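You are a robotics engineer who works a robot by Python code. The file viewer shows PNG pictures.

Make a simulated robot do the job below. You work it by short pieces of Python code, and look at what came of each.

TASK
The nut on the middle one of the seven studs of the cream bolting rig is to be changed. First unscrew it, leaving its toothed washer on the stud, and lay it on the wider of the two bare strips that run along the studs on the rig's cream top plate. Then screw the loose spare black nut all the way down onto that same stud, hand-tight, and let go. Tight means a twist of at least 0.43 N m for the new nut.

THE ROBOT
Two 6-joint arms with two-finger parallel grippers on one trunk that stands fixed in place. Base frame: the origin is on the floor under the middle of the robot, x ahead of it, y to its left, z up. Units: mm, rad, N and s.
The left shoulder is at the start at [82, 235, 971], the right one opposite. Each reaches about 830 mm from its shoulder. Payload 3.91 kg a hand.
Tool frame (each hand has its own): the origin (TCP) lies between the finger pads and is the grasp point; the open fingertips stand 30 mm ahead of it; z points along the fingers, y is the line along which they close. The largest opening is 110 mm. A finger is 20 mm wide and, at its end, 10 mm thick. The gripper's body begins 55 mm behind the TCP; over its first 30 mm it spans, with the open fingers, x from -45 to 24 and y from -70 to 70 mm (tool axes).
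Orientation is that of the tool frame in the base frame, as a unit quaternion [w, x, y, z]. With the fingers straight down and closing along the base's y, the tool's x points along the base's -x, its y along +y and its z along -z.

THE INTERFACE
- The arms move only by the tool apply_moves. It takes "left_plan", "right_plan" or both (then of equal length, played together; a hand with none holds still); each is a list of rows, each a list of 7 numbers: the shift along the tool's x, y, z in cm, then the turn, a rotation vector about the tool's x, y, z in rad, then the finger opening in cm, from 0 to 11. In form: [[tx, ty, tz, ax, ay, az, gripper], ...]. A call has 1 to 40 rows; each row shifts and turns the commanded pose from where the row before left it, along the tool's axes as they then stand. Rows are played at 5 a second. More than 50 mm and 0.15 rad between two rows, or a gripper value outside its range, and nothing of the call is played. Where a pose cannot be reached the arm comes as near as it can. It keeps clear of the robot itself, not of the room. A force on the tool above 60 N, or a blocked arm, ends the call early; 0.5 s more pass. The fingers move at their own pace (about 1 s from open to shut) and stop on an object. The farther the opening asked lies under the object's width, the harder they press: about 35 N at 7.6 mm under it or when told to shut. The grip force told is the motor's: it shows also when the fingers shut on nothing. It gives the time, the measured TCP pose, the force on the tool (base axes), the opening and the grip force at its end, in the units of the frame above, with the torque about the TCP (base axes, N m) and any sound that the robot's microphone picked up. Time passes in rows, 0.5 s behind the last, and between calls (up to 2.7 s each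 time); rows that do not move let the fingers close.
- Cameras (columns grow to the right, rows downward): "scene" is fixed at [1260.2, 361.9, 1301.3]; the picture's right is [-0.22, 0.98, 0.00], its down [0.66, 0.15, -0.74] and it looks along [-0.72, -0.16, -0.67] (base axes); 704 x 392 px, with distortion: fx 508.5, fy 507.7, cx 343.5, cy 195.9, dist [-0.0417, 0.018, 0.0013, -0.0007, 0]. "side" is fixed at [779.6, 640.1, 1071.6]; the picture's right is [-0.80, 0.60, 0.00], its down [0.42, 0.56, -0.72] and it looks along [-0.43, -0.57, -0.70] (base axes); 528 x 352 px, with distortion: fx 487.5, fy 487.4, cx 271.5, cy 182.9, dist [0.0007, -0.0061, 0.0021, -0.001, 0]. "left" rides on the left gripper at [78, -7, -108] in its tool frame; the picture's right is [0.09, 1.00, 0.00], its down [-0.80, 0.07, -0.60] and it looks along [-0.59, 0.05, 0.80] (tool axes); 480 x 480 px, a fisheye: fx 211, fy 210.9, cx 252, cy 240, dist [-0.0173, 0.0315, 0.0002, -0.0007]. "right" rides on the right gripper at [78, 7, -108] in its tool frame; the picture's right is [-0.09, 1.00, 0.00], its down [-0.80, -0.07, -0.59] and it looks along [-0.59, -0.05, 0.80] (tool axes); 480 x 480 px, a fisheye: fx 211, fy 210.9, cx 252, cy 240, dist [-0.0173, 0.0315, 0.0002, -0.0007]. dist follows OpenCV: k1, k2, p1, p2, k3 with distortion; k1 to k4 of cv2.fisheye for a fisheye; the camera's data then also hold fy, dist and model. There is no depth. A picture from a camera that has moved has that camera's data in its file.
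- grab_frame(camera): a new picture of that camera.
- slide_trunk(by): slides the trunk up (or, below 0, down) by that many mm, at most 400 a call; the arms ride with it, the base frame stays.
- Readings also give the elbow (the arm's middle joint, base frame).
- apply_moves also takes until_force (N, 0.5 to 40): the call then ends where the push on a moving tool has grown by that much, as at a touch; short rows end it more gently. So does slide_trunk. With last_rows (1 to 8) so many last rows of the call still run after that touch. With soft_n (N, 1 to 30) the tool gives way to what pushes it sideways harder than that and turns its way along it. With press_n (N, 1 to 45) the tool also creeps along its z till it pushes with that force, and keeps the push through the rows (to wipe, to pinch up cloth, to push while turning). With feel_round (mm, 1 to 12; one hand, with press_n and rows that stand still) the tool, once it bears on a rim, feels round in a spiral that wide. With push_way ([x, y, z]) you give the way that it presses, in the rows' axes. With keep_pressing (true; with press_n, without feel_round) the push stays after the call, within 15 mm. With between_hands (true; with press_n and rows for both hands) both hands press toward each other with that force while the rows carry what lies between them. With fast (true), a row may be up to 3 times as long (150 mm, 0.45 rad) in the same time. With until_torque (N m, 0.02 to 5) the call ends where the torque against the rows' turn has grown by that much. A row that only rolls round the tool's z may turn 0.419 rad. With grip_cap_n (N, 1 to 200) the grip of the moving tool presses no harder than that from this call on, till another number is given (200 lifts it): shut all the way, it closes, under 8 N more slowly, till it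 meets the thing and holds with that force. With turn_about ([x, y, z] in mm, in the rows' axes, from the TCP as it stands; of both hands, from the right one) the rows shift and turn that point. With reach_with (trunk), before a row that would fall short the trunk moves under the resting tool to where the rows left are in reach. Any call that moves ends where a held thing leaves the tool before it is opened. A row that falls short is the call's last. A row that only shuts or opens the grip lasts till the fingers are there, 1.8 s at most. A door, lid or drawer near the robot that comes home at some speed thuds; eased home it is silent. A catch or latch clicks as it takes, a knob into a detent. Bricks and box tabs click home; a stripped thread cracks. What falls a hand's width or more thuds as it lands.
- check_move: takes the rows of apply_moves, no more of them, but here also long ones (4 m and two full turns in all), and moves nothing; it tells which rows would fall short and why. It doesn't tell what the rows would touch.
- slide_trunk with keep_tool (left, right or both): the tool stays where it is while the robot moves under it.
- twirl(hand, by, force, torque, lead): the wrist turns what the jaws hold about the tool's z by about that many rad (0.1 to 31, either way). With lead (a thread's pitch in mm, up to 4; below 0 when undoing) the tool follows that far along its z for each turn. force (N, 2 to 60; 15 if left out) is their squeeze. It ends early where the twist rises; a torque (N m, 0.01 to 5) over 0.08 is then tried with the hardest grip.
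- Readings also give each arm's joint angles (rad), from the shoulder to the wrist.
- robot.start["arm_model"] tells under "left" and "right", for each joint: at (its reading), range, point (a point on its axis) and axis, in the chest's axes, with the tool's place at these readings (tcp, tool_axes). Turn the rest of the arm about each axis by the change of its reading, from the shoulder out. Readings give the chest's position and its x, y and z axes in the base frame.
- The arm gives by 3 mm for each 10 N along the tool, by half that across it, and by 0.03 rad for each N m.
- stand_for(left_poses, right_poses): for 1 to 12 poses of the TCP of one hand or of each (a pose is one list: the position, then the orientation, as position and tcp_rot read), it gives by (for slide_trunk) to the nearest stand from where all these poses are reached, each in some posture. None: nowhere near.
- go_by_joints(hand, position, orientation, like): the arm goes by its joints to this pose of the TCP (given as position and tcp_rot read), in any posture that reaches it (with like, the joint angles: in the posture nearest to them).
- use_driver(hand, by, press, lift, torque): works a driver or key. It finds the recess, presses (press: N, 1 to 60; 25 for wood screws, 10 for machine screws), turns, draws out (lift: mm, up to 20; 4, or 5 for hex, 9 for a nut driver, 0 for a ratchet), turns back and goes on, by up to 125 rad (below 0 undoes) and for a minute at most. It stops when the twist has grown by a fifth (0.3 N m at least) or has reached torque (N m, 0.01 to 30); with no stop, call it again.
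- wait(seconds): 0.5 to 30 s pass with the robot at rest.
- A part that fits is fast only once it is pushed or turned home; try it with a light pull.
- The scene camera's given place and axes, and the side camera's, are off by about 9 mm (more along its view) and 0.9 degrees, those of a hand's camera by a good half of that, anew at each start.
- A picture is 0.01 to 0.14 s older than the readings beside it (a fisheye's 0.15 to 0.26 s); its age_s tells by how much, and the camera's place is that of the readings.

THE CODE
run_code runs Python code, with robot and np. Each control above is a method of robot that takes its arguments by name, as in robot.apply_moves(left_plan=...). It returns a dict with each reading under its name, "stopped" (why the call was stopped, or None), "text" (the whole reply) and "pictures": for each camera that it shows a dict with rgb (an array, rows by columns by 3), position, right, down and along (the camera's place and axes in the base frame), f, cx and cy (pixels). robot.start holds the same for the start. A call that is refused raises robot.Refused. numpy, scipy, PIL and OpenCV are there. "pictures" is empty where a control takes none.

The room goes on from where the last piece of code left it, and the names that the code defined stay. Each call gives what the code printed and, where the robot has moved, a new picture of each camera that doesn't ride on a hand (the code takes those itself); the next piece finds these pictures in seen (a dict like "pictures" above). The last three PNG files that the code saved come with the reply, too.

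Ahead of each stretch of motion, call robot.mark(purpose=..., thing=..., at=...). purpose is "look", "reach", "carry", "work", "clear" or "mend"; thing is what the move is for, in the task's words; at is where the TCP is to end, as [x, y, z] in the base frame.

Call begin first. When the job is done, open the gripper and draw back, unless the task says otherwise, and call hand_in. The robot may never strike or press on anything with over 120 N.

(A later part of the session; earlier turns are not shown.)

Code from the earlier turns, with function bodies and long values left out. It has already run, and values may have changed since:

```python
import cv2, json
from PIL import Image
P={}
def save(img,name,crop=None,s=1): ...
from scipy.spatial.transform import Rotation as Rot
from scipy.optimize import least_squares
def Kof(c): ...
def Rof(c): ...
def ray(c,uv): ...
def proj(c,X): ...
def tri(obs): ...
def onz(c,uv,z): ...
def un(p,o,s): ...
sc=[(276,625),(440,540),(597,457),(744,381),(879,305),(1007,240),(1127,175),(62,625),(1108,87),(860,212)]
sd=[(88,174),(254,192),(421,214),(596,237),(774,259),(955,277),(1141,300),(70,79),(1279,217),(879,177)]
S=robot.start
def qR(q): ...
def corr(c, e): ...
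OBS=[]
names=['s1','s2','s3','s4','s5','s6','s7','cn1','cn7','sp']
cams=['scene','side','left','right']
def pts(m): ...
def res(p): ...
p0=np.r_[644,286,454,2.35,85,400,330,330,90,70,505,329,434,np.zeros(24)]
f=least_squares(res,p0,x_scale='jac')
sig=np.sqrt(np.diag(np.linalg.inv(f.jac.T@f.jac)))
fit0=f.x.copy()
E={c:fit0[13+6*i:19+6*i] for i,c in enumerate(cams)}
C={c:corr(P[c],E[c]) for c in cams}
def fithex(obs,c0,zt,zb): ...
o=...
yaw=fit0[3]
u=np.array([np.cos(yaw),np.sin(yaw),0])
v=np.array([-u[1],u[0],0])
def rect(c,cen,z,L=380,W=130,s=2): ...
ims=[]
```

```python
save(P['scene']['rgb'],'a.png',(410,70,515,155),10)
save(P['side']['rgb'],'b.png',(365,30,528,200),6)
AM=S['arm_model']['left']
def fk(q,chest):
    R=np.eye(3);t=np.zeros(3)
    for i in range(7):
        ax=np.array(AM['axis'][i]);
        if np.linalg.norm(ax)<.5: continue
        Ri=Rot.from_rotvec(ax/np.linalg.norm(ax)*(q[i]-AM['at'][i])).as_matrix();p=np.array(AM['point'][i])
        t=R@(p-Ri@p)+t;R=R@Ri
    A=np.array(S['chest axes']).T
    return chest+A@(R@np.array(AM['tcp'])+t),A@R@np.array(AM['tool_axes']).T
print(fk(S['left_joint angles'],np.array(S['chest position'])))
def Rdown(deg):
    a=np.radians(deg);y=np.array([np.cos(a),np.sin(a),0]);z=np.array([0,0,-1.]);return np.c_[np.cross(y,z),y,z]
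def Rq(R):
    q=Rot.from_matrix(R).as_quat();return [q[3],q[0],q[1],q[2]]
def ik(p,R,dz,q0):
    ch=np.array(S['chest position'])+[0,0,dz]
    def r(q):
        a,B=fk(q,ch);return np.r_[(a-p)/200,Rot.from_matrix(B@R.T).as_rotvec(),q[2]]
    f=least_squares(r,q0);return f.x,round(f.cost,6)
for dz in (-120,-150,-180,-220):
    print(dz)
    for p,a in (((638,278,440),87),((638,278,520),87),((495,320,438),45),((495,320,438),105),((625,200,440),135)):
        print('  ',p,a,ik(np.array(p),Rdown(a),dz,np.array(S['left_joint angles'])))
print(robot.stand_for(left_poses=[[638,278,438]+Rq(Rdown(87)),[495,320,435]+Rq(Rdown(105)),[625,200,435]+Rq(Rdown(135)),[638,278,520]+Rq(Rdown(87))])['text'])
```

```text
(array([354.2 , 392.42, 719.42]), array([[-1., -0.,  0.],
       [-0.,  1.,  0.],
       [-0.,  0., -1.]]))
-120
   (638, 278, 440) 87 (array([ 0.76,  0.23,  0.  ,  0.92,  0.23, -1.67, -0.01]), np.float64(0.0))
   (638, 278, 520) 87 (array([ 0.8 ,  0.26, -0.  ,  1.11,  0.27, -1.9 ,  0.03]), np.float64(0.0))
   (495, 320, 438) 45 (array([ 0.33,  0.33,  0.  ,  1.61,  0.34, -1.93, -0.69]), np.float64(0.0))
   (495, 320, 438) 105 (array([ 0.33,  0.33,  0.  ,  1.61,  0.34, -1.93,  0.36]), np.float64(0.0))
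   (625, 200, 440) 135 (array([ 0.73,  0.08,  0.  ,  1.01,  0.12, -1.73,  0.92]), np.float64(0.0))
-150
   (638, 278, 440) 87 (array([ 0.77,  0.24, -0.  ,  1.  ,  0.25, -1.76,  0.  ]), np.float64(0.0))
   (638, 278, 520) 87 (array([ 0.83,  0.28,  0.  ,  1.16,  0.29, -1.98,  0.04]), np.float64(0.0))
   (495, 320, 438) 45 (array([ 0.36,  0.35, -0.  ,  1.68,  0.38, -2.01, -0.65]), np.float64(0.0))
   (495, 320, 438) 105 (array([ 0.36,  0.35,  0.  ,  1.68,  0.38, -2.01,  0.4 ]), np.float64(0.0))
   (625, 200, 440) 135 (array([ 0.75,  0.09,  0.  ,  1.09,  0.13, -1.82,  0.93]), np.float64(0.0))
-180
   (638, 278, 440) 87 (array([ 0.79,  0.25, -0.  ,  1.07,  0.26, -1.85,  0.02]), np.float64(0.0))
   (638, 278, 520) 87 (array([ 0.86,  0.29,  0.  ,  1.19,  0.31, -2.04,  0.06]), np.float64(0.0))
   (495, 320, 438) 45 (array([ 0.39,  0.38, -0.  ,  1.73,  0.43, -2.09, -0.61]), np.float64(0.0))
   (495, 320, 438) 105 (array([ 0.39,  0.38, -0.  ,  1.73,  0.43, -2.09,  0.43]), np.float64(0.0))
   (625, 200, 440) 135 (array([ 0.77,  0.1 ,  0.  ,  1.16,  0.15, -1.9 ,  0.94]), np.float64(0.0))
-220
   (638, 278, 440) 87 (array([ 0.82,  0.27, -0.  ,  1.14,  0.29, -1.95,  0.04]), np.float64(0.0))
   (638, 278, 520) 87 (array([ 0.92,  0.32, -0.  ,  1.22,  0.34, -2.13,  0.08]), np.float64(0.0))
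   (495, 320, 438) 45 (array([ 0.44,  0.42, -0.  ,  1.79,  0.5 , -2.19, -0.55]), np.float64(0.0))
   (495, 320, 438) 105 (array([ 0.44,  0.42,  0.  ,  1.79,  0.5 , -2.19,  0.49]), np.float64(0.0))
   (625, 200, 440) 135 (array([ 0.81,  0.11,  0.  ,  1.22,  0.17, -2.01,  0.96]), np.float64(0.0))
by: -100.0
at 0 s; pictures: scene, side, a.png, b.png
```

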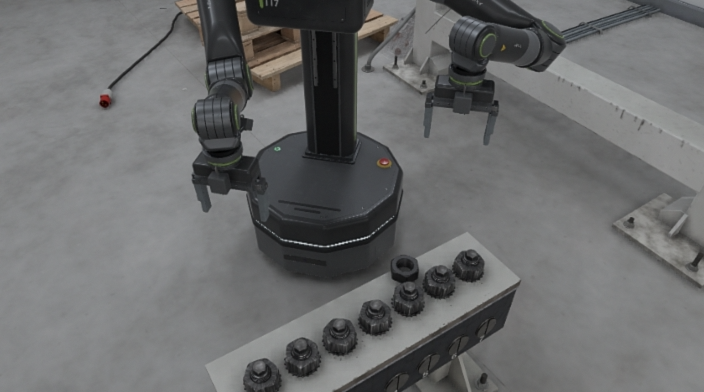

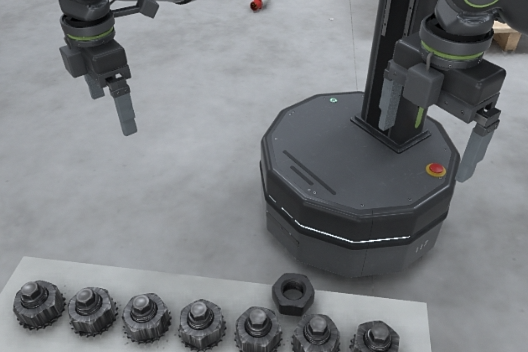

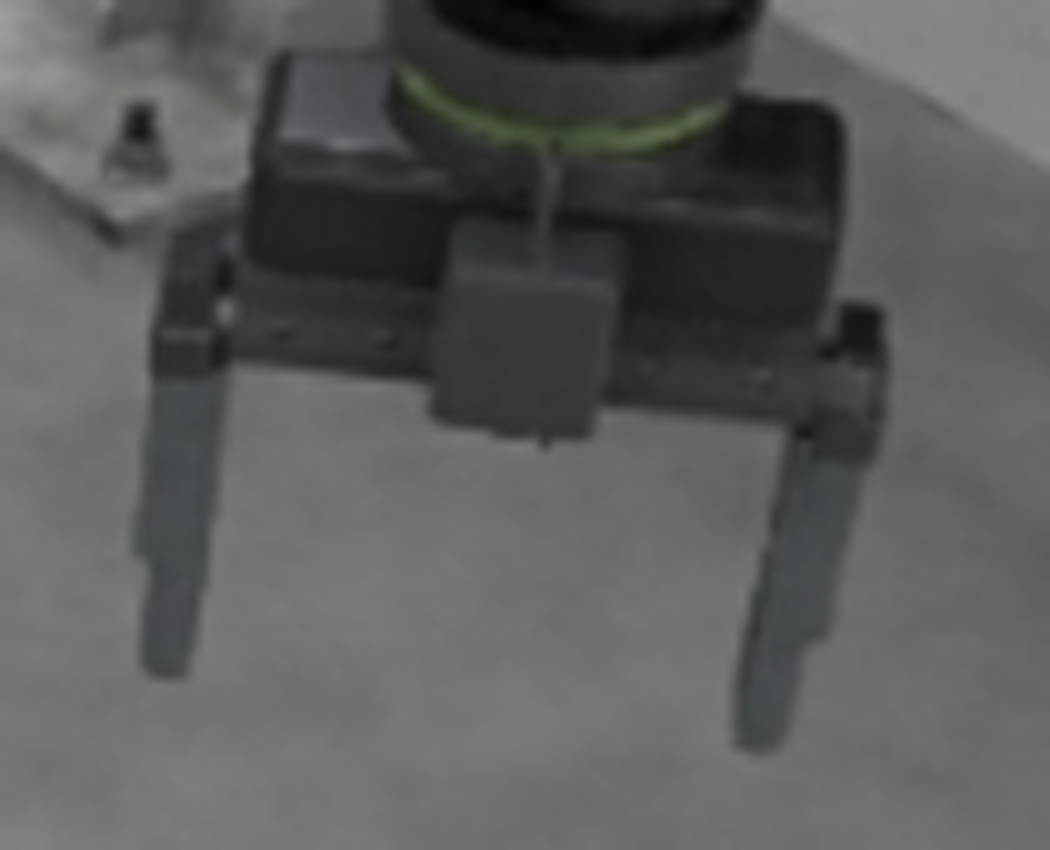

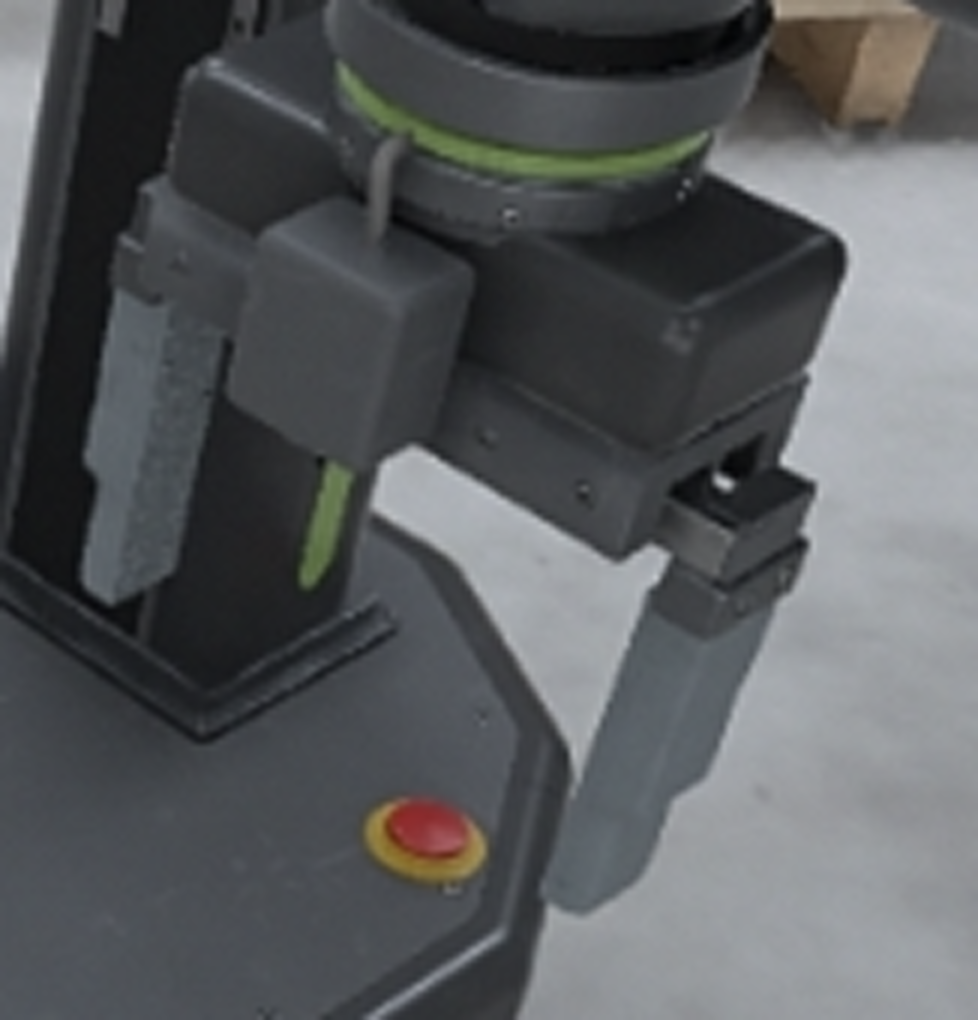

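```python
for dz in (-80,-100):
    print(dz);q=np.array(S['left_joint angles'])
    a=np.array(S['left_position'])+[0,0,dz];b=np.array([638,278,505])
    for t in np.linspace(0,1,9):
        p=a+(b-a)*t;q,c=ik(p,Rdown(88),dz,q);print('  ',p,q,c)
    for p,a in (((638,278,440),87),((495,320,438),75),((495,320,460),75),((495,320,480),75),((560,280,500),75),((625,200,440),135)):
        print('  ',p,a,ik(np.array(p),Rdown(a),dz,np.array(S['left_joint angles'])))
```

```text
-80
   [356.6 393.9 638.2] [ 0.11  1.07 -0.    2.23  1.23 -1.95  0.61] 0.0
   [391.78 379.41 621.55] [ 0.22  0.85 -0.    2.13  1.04 -2.12  0.51] 0.0
   [426.95 364.92 604.9 ] [ 0.3   0.68 -0.    2.02  0.85 -2.18  0.39] 0.0
   [462.12 350.44 588.25] [ 0.37  0.56  0.    1.9   0.68 -2.19  0.27] 0.0
   [497.3  335.95 571.6 ] [ 0.43  0.46 -0.    1.76  0.53 -2.15  0.18] 0.0
   [532.48 321.46 554.95] [ 0.5   0.38  0.    1.6   0.42 -2.09  0.12] 0.0
   [567.65 306.98 538.3 ] [ 0.58  0.32 -0.    1.43  0.34 -2.    0.07] 0.0
   [602.83 292.49 521.65] [ 0.66  0.27 -0.    1.23  0.28 -1.89  0.04] 0.0
   [638. 278. 505.] [ 0.77  0.24  0.    0.99  0.24 -1.75  0.02] 0.0
   (638, 278, 440) 87 (array([ 0.77,  0.21,  0.  ,  0.77,  0.22, -1.53, -0.03]), np.float64(0.0))
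   (495, 320, 438) 75 (array([ 0.3 ,  0.29, -0.  ,  1.52,  0.3 , -1.81, -0.2 ]), np.float64(0.0))
   (495, 320, 460) 75 (array([ 0.32,  0.31, -0.  ,  1.57,  0.32, -1.88, -0.18]), np.float64(0.0))
   (495, 320, 480) 75 (array([ 0.33,  0.33, -0.  ,  1.62,  0.35, -1.94, -0.16]), np.float64(0.0))
   (560, 280, 500) 75 (array([ 0.53,  0.23, -0.  ,  1.41,  0.25, -1.92, -0.16]), np.float64(0.0))
   (625, 200, 440) 135 (array([ 0.73,  0.07, -0.  ,  0.88,  0.11, -1.59,  0.91]), np.float64(0.0))
-100
   [356.6 393.9 618.2] [ 0.11  1.07 -0.    2.23  1.23 -1.95  0.61] 0.0
   [391.78 379.41 604.05] [ 0.22  0.85  0.    2.13  1.05 -2.12  0.51] 0.0
   [426.95 364.92 589.9 ] [ 0.31  0.69  0.    2.02  0.87 -2.19  0.4 ] 0.0
   [462.12 350.44 575.75] [ 0.38  0.57  0.    1.9   0.7  -2.21  0.29] 0.0
   [497.3  335.95 561.6 ] [ 0.45  0.47  0.    1.77  0.55 -2.18  0.2 ] 0.0
   [532.48 321.46 547.45] [ 0.52  0.39 -0.    1.62  0.44 -2.12  0.13] 0.0
   [567.65 306.98 533.3 ] [ 0.59  0.33  0.    1.46  0.36 -2.03  0.08] 0.0
   [602.83 292.49 519.15] [ 0.68  0.28  0.    1.27  0.3  -1.93  0.05] 0.0
   [638. 278. 505.] [ 0.78  0.25  0.    1.04  0.25 -1.81  0.03] 0.0
   (638, 278, 440) 87 (array([ 0.76,  0.22, -0.  ,  0.85,  0.23, -1.61, -0.02]), np.float64(0.0))
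   (495, 320, 438) 75 (array([ 0.31,  0.31, -0.  ,  1.57,  0.32, -1.87, -0.18]), np.float64(0.0))
   (495, 320, 460) 75 (array([ 0.33,  0.33, -0.  ,  1.62,  0.35, -1.94, -0.16]), np.float64(0.0))
   (495, 320, 480) 75 (array([ 0.35,  0.34,  0.  ,  1.66,  0.37, -1.99, -0.14]), np.float64(0.0))
   (560, 280, 500) 75 (array([ 0.54,  0.25, -0.  ,  1.45,  0.27, -1.98, -0.15]), np.float64(0.0))
   (625, 200, 440) 135 (array([ 0.73,  0.07,  0.  ,  0.95,  0.12, -1.66,  0.91]), np.float64(0.0))
at 0 s; pictures: none, as the robot has not moved
```

```python
last=S
def pose(r=None):
    r=r or last
    return np.array(r['left_position'],float),qR(r['left_tcp_rot'])
def rows_from(poses,p0,R0):
    out=[]
    for p,R,g in poses:
        out.append([float(x) for x in np.r_[R0.T@(p-p0)/10,Rot.from_matrix(R0.T@R).as_rotvec(),g/10]]);p0,R0=p,R
    return out
def ease(n): 
    t=np.arange(1,n+1)/n;return t*t*(3-2*t)
def slerp(R0,R1,t): return R0@Rot.from_rotvec(Rot.from_matrix(R0.T@R1).as_rotvec()*t).as_matrix()
def yawof(R): return np.degrees(np.arctan2(R[1,1],R[0,1]))
def show(r):
    global last
    last=r;p,R=pose(r)
    print('t',r['time_s'],'stop',r['stopped'],'p',p,'yaw %.1f'%yawof(R),'z-axis',np.round(R[:2,2]*1000,1),'w',r['left_width'],'gf',r['left_finger_force'],'F',r['left_wrist_force'],'T',r['left_wrist_torque'],'q',r['left_joint angles'])
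    return r
p0,R0=pose();p1=np.array([638,278.5,595]);R1=Rdown(87.2)
ps=[];q=np.array(S['left_joint angles'])
for t in ease(12):
    tilt=0.27*np.sin(np.pi*t**.72)
    R=Rot.from_rotvec([0,-tilt,0]).as_matrix()@slerp(R0,R1,t)
    ps.append((p0+(p1-p0)*t,R,110+(76-110)*t));q,c=ik(ps[-1][0],R,0,q);print(q[5],end=' ')
rows=rows_from(ps,p0,R0)
ck=robot.check_move(left_plan=rows);print(ck['text'])
```

```text
-1.908405099967318 -1.885544531566616 -1.8937352394378437 -1.9158633831104221 -1.9345348123670474 -1.9417796737252606 -1.93536239019849 -1.914387849998975 -1.8795463514450947 -1.8358432694758025 -1.795540148632466 -1.7778988739258608 every row is in reach
at 0 s; pictures: scene, side
```

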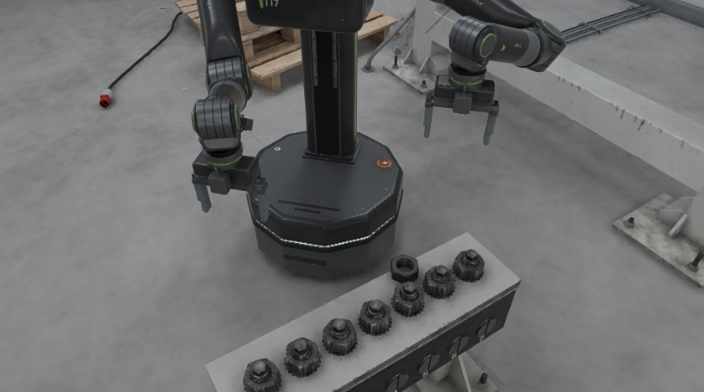

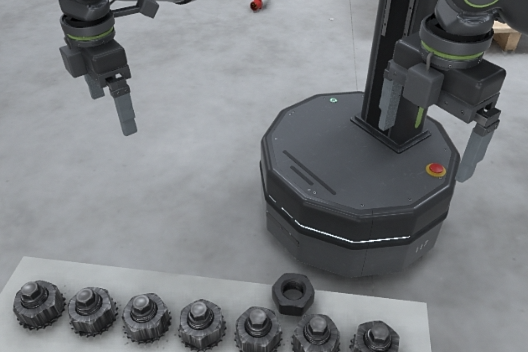

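```python
robot.mark(purpose='reach',thing='nut on the middle stud',at=[638,278.5,441])
r1=show(robot.apply_moves(left_plan=rows))
print(r1['pictures'].keys())
def grab(c='left'): return robot.grab_frame(camera=c)['pictures'][c]
L1=grab();
r2=show(robot.slide_trunk(by=-90))
L2=grab();Rr2=grab('right');Sc2=grab('scene');Sd2=grab('side')
print(r2['text'])
save(L1['rgb'],'a.png',(90,60,390,300),5);save(L2['rgb'],'b.png',(90,60,390,300),5)
```

```text
t 2.9 stop None p [638.5 278.2 595.9] yaw 87.4 z-axis [ 2. -0.] w 77.0 gf 0.0 F [0.6, -0.2, -0.3] T [-0.01, 0.01, -0.01] q [0.759, 0.243, 0.0, 1.052, 0.251, -1.799, 0.017]
dict_keys([])
t 4.5 stop None p [638.2 278.4 505.7] yaw 87.5 z-axis [ 2. -0.] w 77.0 gf 0.0 F [0.1, 0.8, 0.0] T [-0.02, 0.02, -0.03] q [0.761, 0.244, 0.0, 1.049, 0.251, -1.796, 0.017]
time_s: 4.5
left_position: [638.2, 278.4, 505.7]
left_tcp_rot: [0.001, 0.022, 1.0, 0.0]
left_wrist_force: [0.1, 0.8, 0.0]
left_wrist_torque: [-0.02, 0.02, -0.03]
left_width: 77.0
left_finger_force: 0.0
left_joint angles: [0.761, 0.244, 0.0, 1.049, 0.251, -1.796, 0.017]
left_elbow: [346.0, 289.6, 652.1]
right_position: [599.3, -6.9, 557.9]
right_tcp_rot: [-0.002, 0.0, 1.0, -0.001]
right_wrist_force: [-0.1, 0.5, -0.7]
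right_wrist_torque: [0.01, -0.02, -0.02]
right_width: 109.9
right_finger_force: 0.1
right_joint angles: [0.862, -0.279, 0.0, 1.101, -0.113, -1.929, 0.356]
right_elbow: [335.5, -107.0, 668.0]
trunk travel left (down, up): [-376.0, 564.0]
chest position: [3.6, 1.1, 880.0]
chest axes: [[1.0, 0.0, -0.0048], [0.0, 1.0, -0.0011], [0.0048, 0.0011, 1.0]]
at 5 s; pictures: scene, side, a.png, b.png
```

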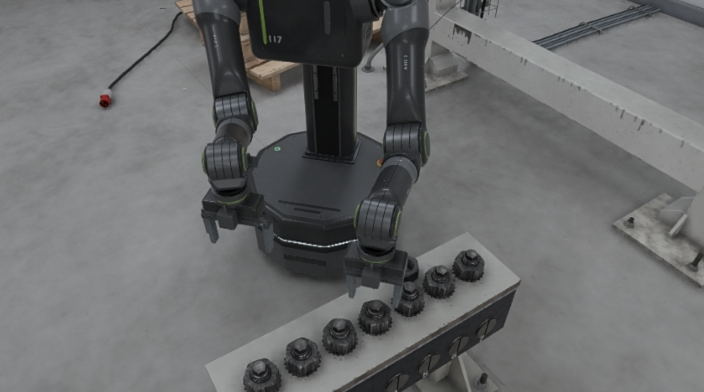

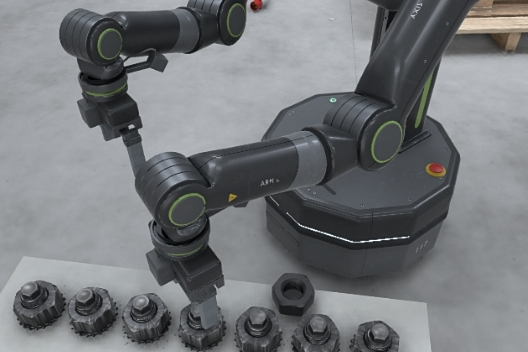

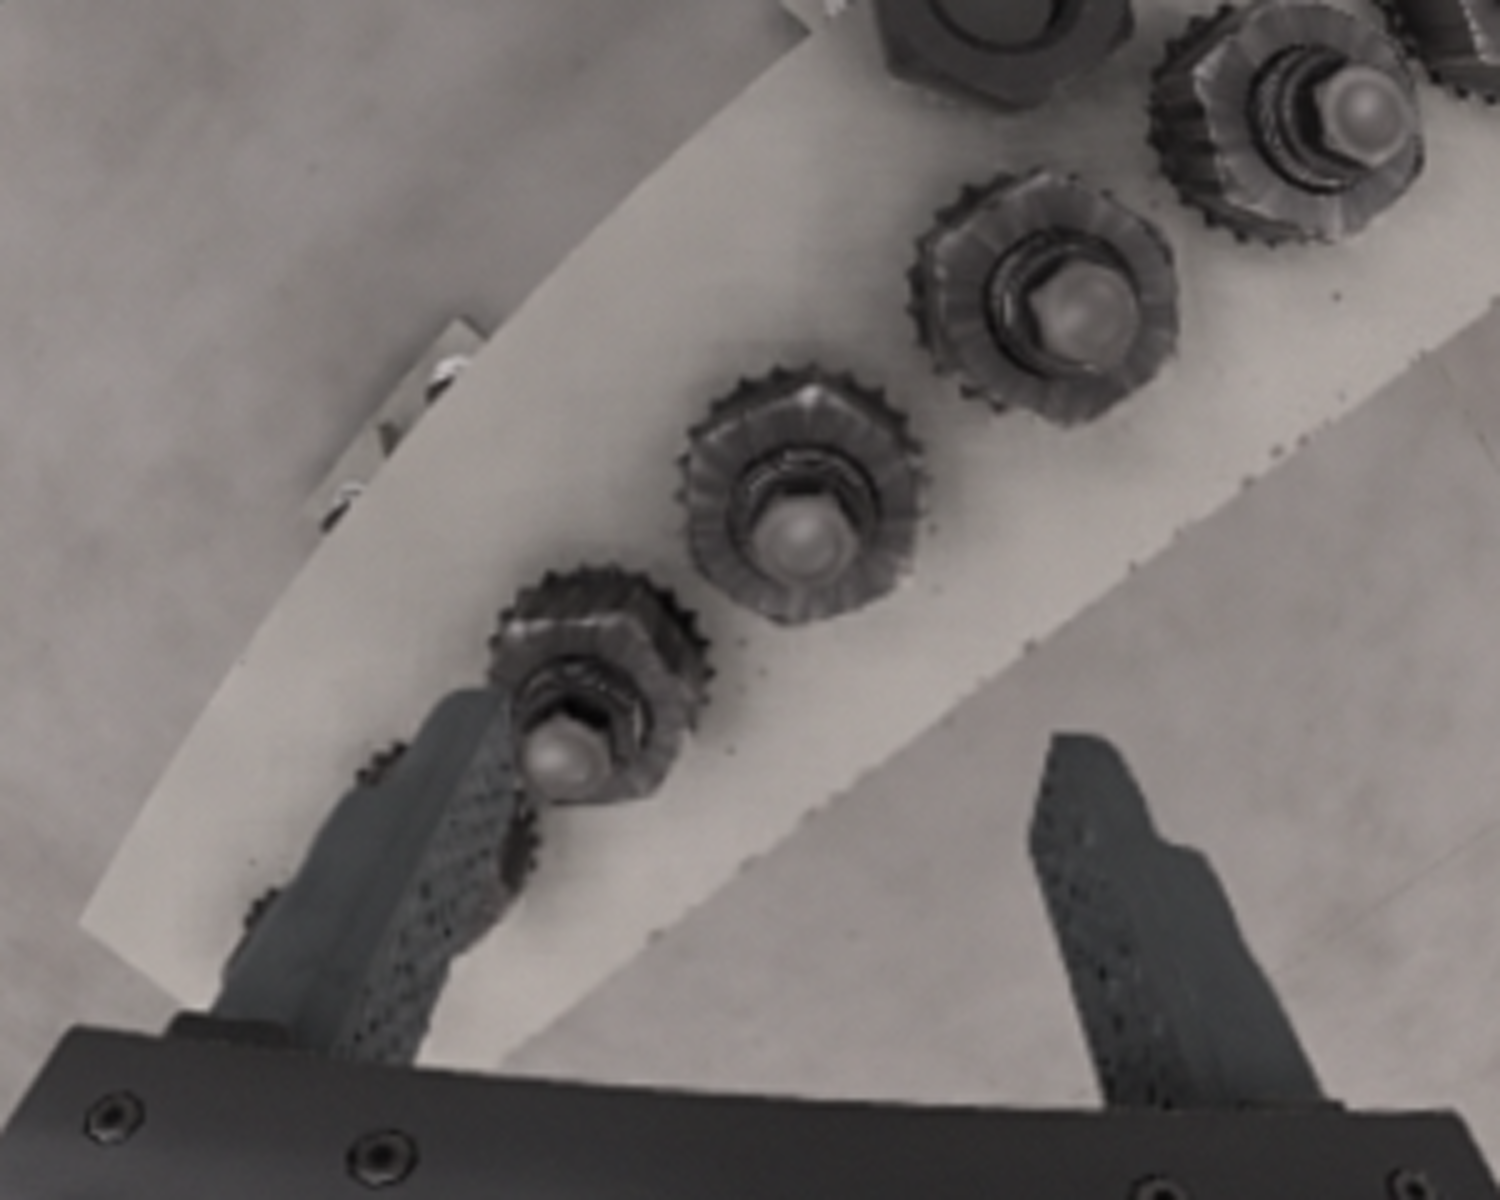

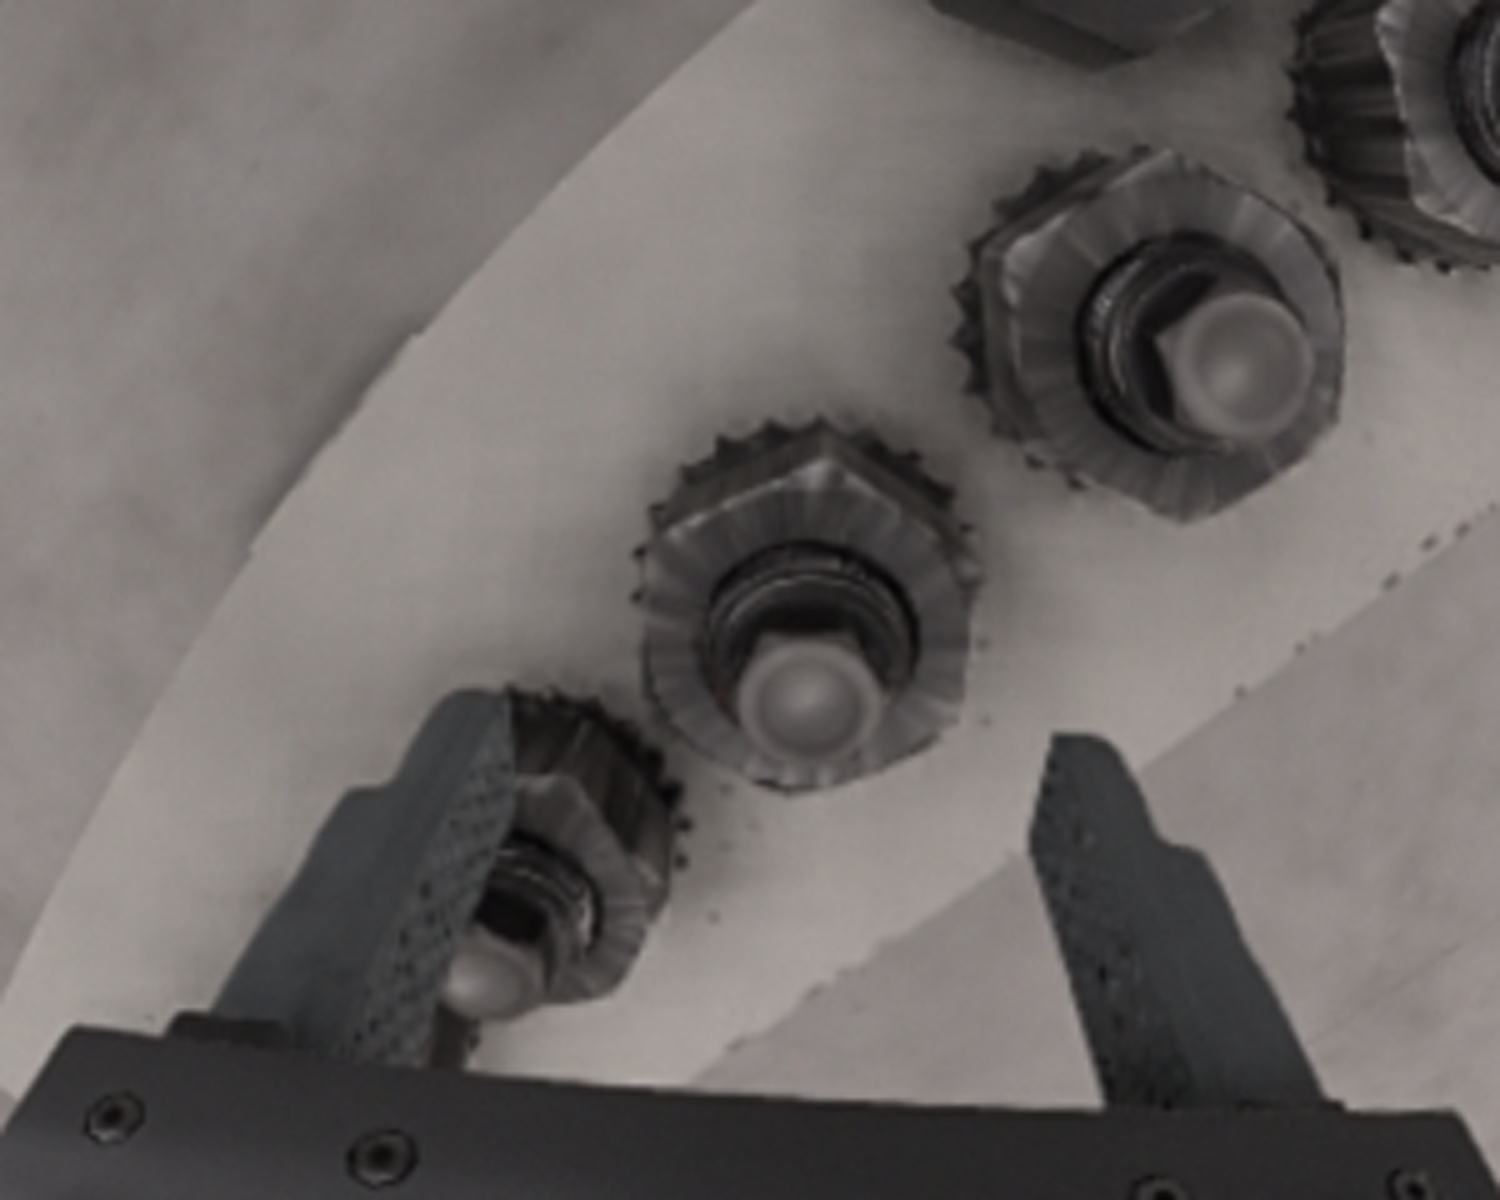

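```python
save(L1['rgb'],'a.png',(240,0,440,130),7)
save(L2['rgb'],'b.png',(90,180,390,320),5)
save(Sc2['rgb'],'c.png',(325,240,435,345),10)
```

```text
at 5 s; pictures: a.png, b.png, c.png
```

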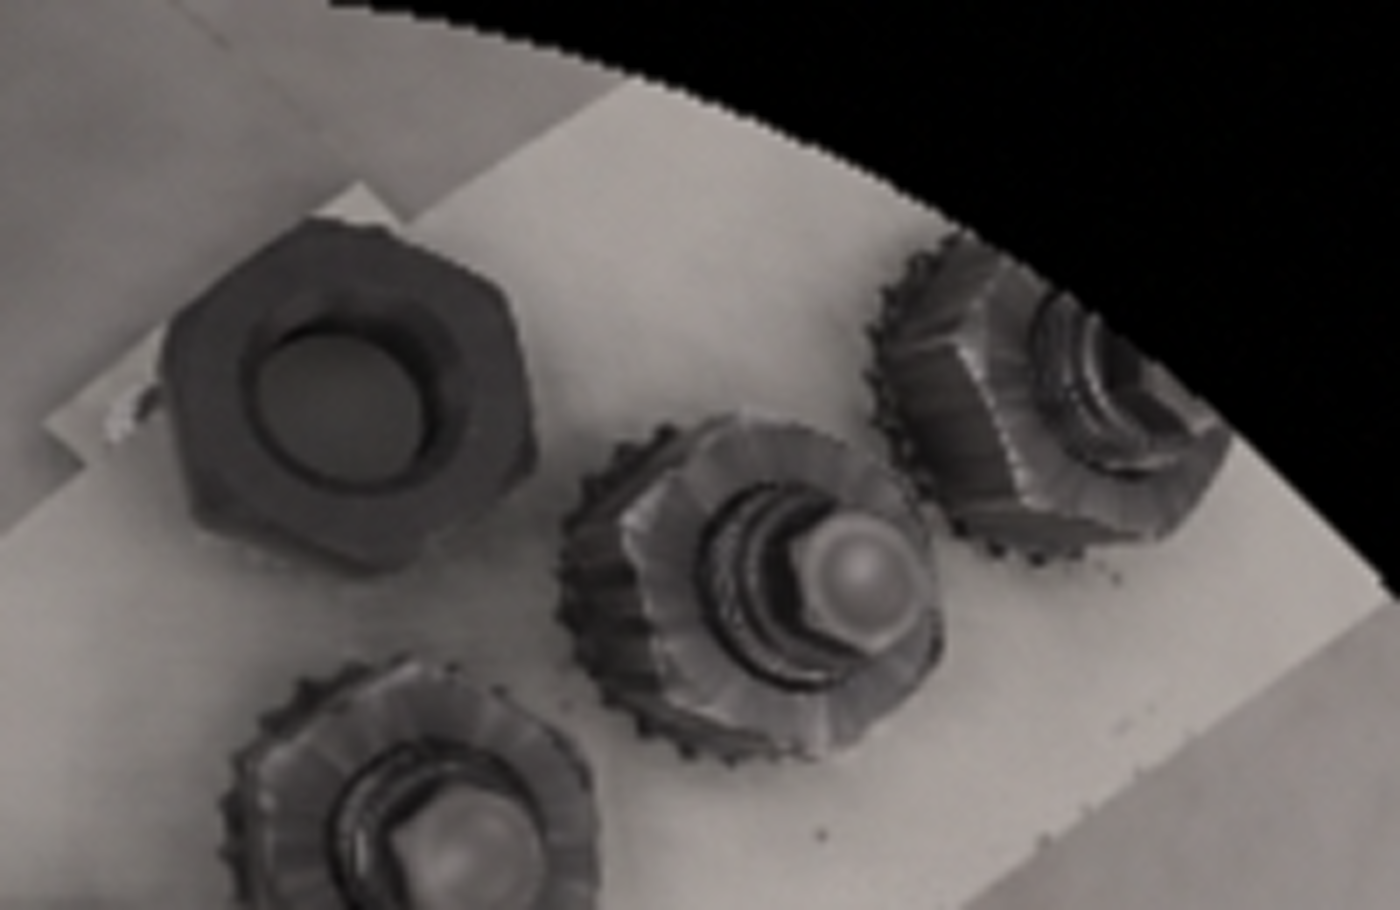

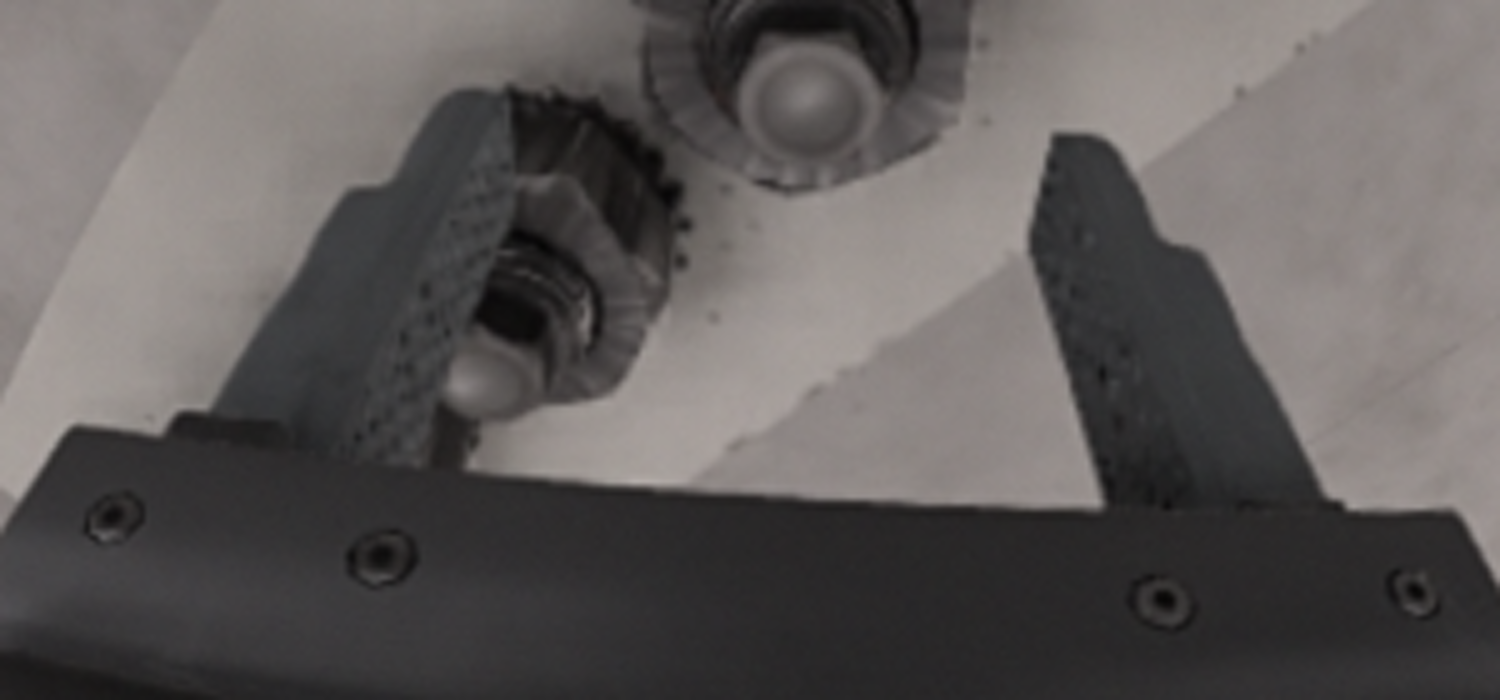

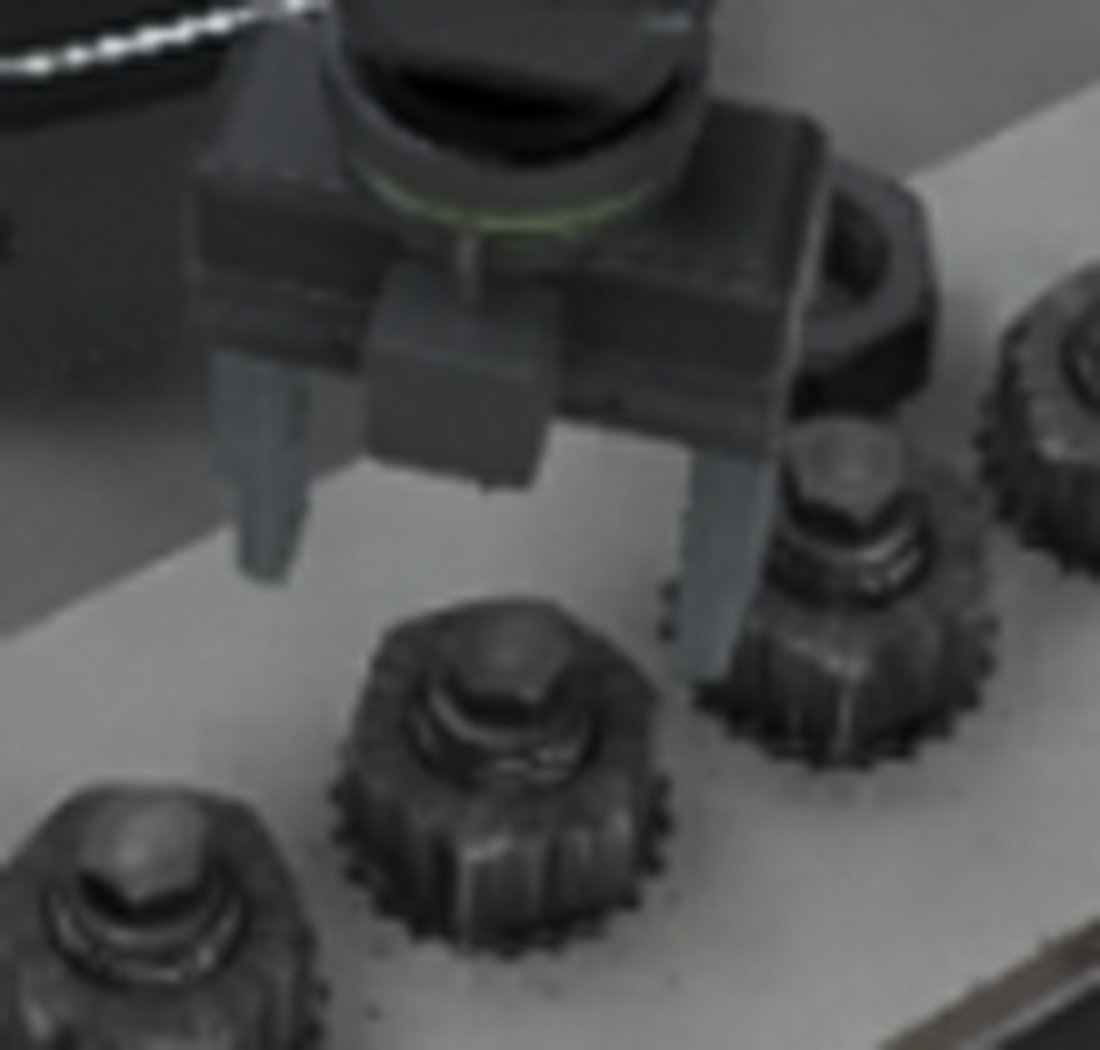

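```python
for n,a in dict(s4=(804,541),s5=(1089,313),s6=(1369,113),s3=(563,762),cn1=(79,921)).items(): OBS.append(('left',L1,n,un(a,(90,60),5)))
OBS.append(('left',L1,'sp',un((354,392),(240,0),7)))
for n,a in dict(s4=(809,702),s5=(1240,364),s3=(490,980)).items(): OBS.append(('left',L2,n,un(a,(90,60),5)))
pT,RT=pose(r2)
def res2(p):
    r=list(res(p[:37]));E={c:p[13+6*i:19+6*i] for i,c in enumerate(cams)}
    a,zf,w,sx,sz,y1,y2=p[37:44]
    c=corr(L2,E['left'])
    T=[((a,-w,zf),(507,88)),((a,w,zf),(1053,133)),((-a,w,zf),(1029,248)),((-a,-w,zf),(515,205)),((sx,-y1,sz),(114,517)),((sx,y1,sz),(1414,592)),((sx,-y2,sz),(382,557)),((sx,y2,sz),(1163,600))]
    for i,(X,uv) in enumerate(T): r+=list((proj(c,pT+RT@np.array(X))[0]-un(uv,(90,180),5))/(.6 if i<2 else 1.2 if i<4 else .4))
    c=corr(Sc2,E['scene'])
    for X,uv in [((-a,-w-4.5,zf),(265,582)),((-a,w+4.5,zf),(702,675))]: r+=list((proj(c,pT+RT@np.array(X))[0]-un(uv,(325,240),10))/.6)
    p_,R_=pose(S)
    for X,uv in [((-a,-59.5,zf),(166,678)),((-a,59.5,zf),(757,753))]: r+=list((proj(c,p_+R_@np.array(X))[0]-un(uv,(410,70),10))/.8)
    c=corr(P['side'],E['side'])
    for X,uv in [((-a,-55,zf),(110,606)),((a,-55,zf),(172,572)),((-a,55,zf),(543,895))]: r+=list((proj(c,p_+R_@np.array(X))[0]-un(uv,(365,30),6))/1.2)
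    r+=[(a-10)/1,(zf-30)/.7,(w-38.5)/.4]
    return np.array(r)
f=least_squares(res2,np.r_[fit0,10,30,38.5,15,-60,45,25],x_scale='jac');sig=np.sqrt(np.diag(np.linalg.pinv(f.jac.T@f.jac)))
print(f.x[:13],sig[:13],f.cost);print(f.x[13:37].reshape(4,6)*[1,1,1,57.3,57.3,57.3],f.x[37:]);print(f.fun)
fit1=f.x.copy();E={c:fit1[13+6*i:19+6*i] for i,c in enumerate(cams)}
c1,c2=corr(L1,E['left']),corr(L2,E['left']);C={c:corr(P[c],E[c]) for c in cams}
o=[(c2,un(p,(90,60),5),1) for p in [(822,457),(975,570),(958,728),(790,795),(648,705),(657,545)]]
o+=[(c1,un(p,(90,60),5),1) for p in [(812,385),(920,465),(912,578),(792,624),(688,558),(697,447)]]
o+=[(C['side'],un(p,(160,262),8),1) for p in [(331,297),(486,373),(487,520),(328,612),(165,548),(175,400)]]+[(C['side'],un(p,(160,262),8),0) for p in [(328,698)]]
o+=[(C['scene'],un(p,(340,245),10),1) for p in [(318,812),(478,778),(510,660),(240,585),(188,715)]]+[(C['scene'],un(p,(340,245),10),0) for p in [(315,880)]]
print(fithex(o,(638,278),430,402))
o=[(C['side'],un(p,(160,262),8),1) for p in [(1000,90),(1168,100),(1238,238),(1146,366),(955,348),(897,212)]]+[(C['side'],un(p,(160,262),8),0) for p in [(952,408),(1135,427)]]
o+=[(C['scene'],un(p,(340,245),10),1) for p in [(660,322),(513,262),(510,155),(635,98),(768,145),(790,255)]]+[(C['scene'],un(p,(340,245),10),0) for p in [(520,335),(780,330)]]
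o+=[(c1,un(p,(240,0),7),1) for p in [(315,215),(502,288),(537,465),(385,577),(197,515),(163,338)]]
print(fithex(o,(495,320),426,400))
```

```text
[636.71 282.33 456.83   2.36  86.13 397.57 338.17 342.2   93.37  84.85
 493.37 323.12 426.59] [0.45 0.36 1.06 0.   0.21 1.49 1.14 0.91 0.67 1.2  0.74 0.6  1.47] 49.219714416335044
[[ 3.09 -3.17  5.63 -0.58  0.46 -0.11]
 [ 0.85 -1.33 -7.71  0.1  -0.23 -0.04]
 [ 3.02 -1.01  5.56  0.12 -0.74 -0.14]
 [-0.24 -1.9  -0.48 -0.05 -0.04  0.18]] [  9.86  29.86  39.17  19.18 -61.16  49.35  27.11]
[ 0.01  1.23 -0.4   0.09  1.06 -0.29 -0.51  1.16  0.46 -0.31  0.93  0.29
 -0.2  -1.1   0.06 -0.85  0.23  0.12 -0.29 -1.12 -0.04 -1.38 -0.06  1.16
 -0.31 -1.15 -0.28  0.99 -0.62 -0.97  0.45  0.02 -0.02  0.12 -0.57  0.52
 -0.52  2.96  0.32 -1.41 -0.56  0.15  0.31 -0.85  0.78  0.09 -0.26  0.75
  0.62  1.    0.14 -0.47  0.93 -0.14 -2.19  0.41  0.31 -0.33  0.01  0.54
  0.51  0.08  0.24 -0.21 -0.22 -0.17 -0.87 -0.15  1.55  0.49  1.2   0.04
  0.06  0.25  2.03 -0.84  0.83  1.11  2.27 -0.53 -1.7  -0.14 -1.32  0.75
 -2.62 -1.    0.62 -0.63  0.7  -1.12  0.89 -0.22  0.17 -0.27 -0.96  0.19
 -0.46 -0.08  1.1  -0.37  1.26  0.41 -2.62 -0.5  -0.09 -0.69 -0.11 -0.16
 -0.15  0.65  0.72  0.75 -0.32 -0.74 -0.59 -0.78  0.18  0.4  -0.42  0.44
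 -0.42 -0.79  0.23  0.36  0.29 -0.09  0.34  0.35 -0.61  0.54  1.13 -0.28
 -0.11 -0.25  0.88 -0.36  1.03 -0.38 -1.02 -0.88 -0.14 -0.2   1.67]
(array([636.8 , 282.61,  57.67,  33.4 , 428.55, 402.94]), array([-0.08,  0.76, -0.4 , -0.73, -2.41,  0.06,  0.02, -0.86, -0.32,
        0.28, -1.35, -0.94,  1.66,  0.68,  1.3 , -0.67, -0.26,  0.44,
        1.25,  0.78,  1.44,  1.17,  0.85, -0.72, -0.17,  0.28, -0.45,
       -1.05, -0.35,  0.72, -0.63,  1.42, -0.08,  0.35, -0.26, -1.49,
        1.11, -0.77,  0.14,  0.24, -0.03, -0.04,  0.04, -1.48, -0.2 ,
        0.13,  1.14,  0.09,  0.05,  0.64]))
(array([493.11, 322.55,  15.26,  34.57, 421.78, 399.48]), array([-0.69, -0.51, -0.38,  0.58,  0.33,  0.39, -0.82, -0.15,  0.54,
       -0.51, -0.83, -1.31,  0.72, -0.3 , -0.11, -0.08,  0.38,  0.93,
        0.67,  1.36, -0.71,  0.3 , -1.07, -0.16, -0.34,  0.34, -0.27,
        1.06, -0.59,  0.45, -0.18, -0.05, -0.13, -0.01,  0.09,  0.15,
        0.19,  0.6 ,  1.14, -0.21,  1.2 , -0.95, -0.06, -1.4 ]))
at 5 s; pictures: none, as the robot has not moved
```

```python
def go(p1,yaw,g,n,g0=None,**kw):
    p0,R0=pose();R1=Rdown(yaw);p1=np.array(p1,float);g0=g if g0 is None else g0
    ps=[(p0+(p1-p0)*t,slerp(R0,R1,t),g0+(g-g0)*t) for t in ease(n)]
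    return show(robot.apply_moves(left_plan=rows_from(ps,p0,R0),**kw))
robot.mark(purpose='reach',thing='nut on the middle stud',at=[636.7,282.4,441])
r3=go([636.7,282.4,441],87.7,77,6)
L3=grab();save(L3['rgb'],'a.png',(140,110,360,290),6)
def overlay(c,Xs,crop,s,name,closed=True):
    im=cv2.resize(c['rgb'][crop[1]:crop[3],crop[0]:crop[2]],None,fx=s,fy=s,interpolation=cv2.INTER_CUBIC)
    im=(255*(im/255.)**.7).astype(np.uint8)
    for X in Xs:
        q=((proj(c,X)-crop[:2]+.5)*s-.5).round().astype(np.int32);cv2.polylines(im,[q],closed,(255,40,40),1,cv2.LINE_AA)
    Image.fromarray(im).save(name)
def circ(c,z,r,n=40,a=0): 
    k=np.radians(a)+np.arange(n)*2*np.pi/n;return np.c_[c[0]+r*np.cos(k),c[1]+r*np.sin(k),np.full(n,z)]
st=np.array([636.7,282.4])
overlay(corr(L3,E['left']),[circ(st,456.8,10.5),circ(st,428.5,33.5,6,57.7),circ(st,431.5,19)],(140,110,360,290),6,'b.png')
```

```text
t 6.7 stop None p [634.7 281.7 442.2] yaw 87.5 z-axis [ 2. -0.] w 77.0 gf 0.0 F [0.9, 0.5, 0.4] T [0.01, 0.0, 0.02] q [0.737, 0.22, 0.0, 0.88, 0.227, -1.604, -0.016]
at 7 s; pictures: scene, side, a.png, b.png
```

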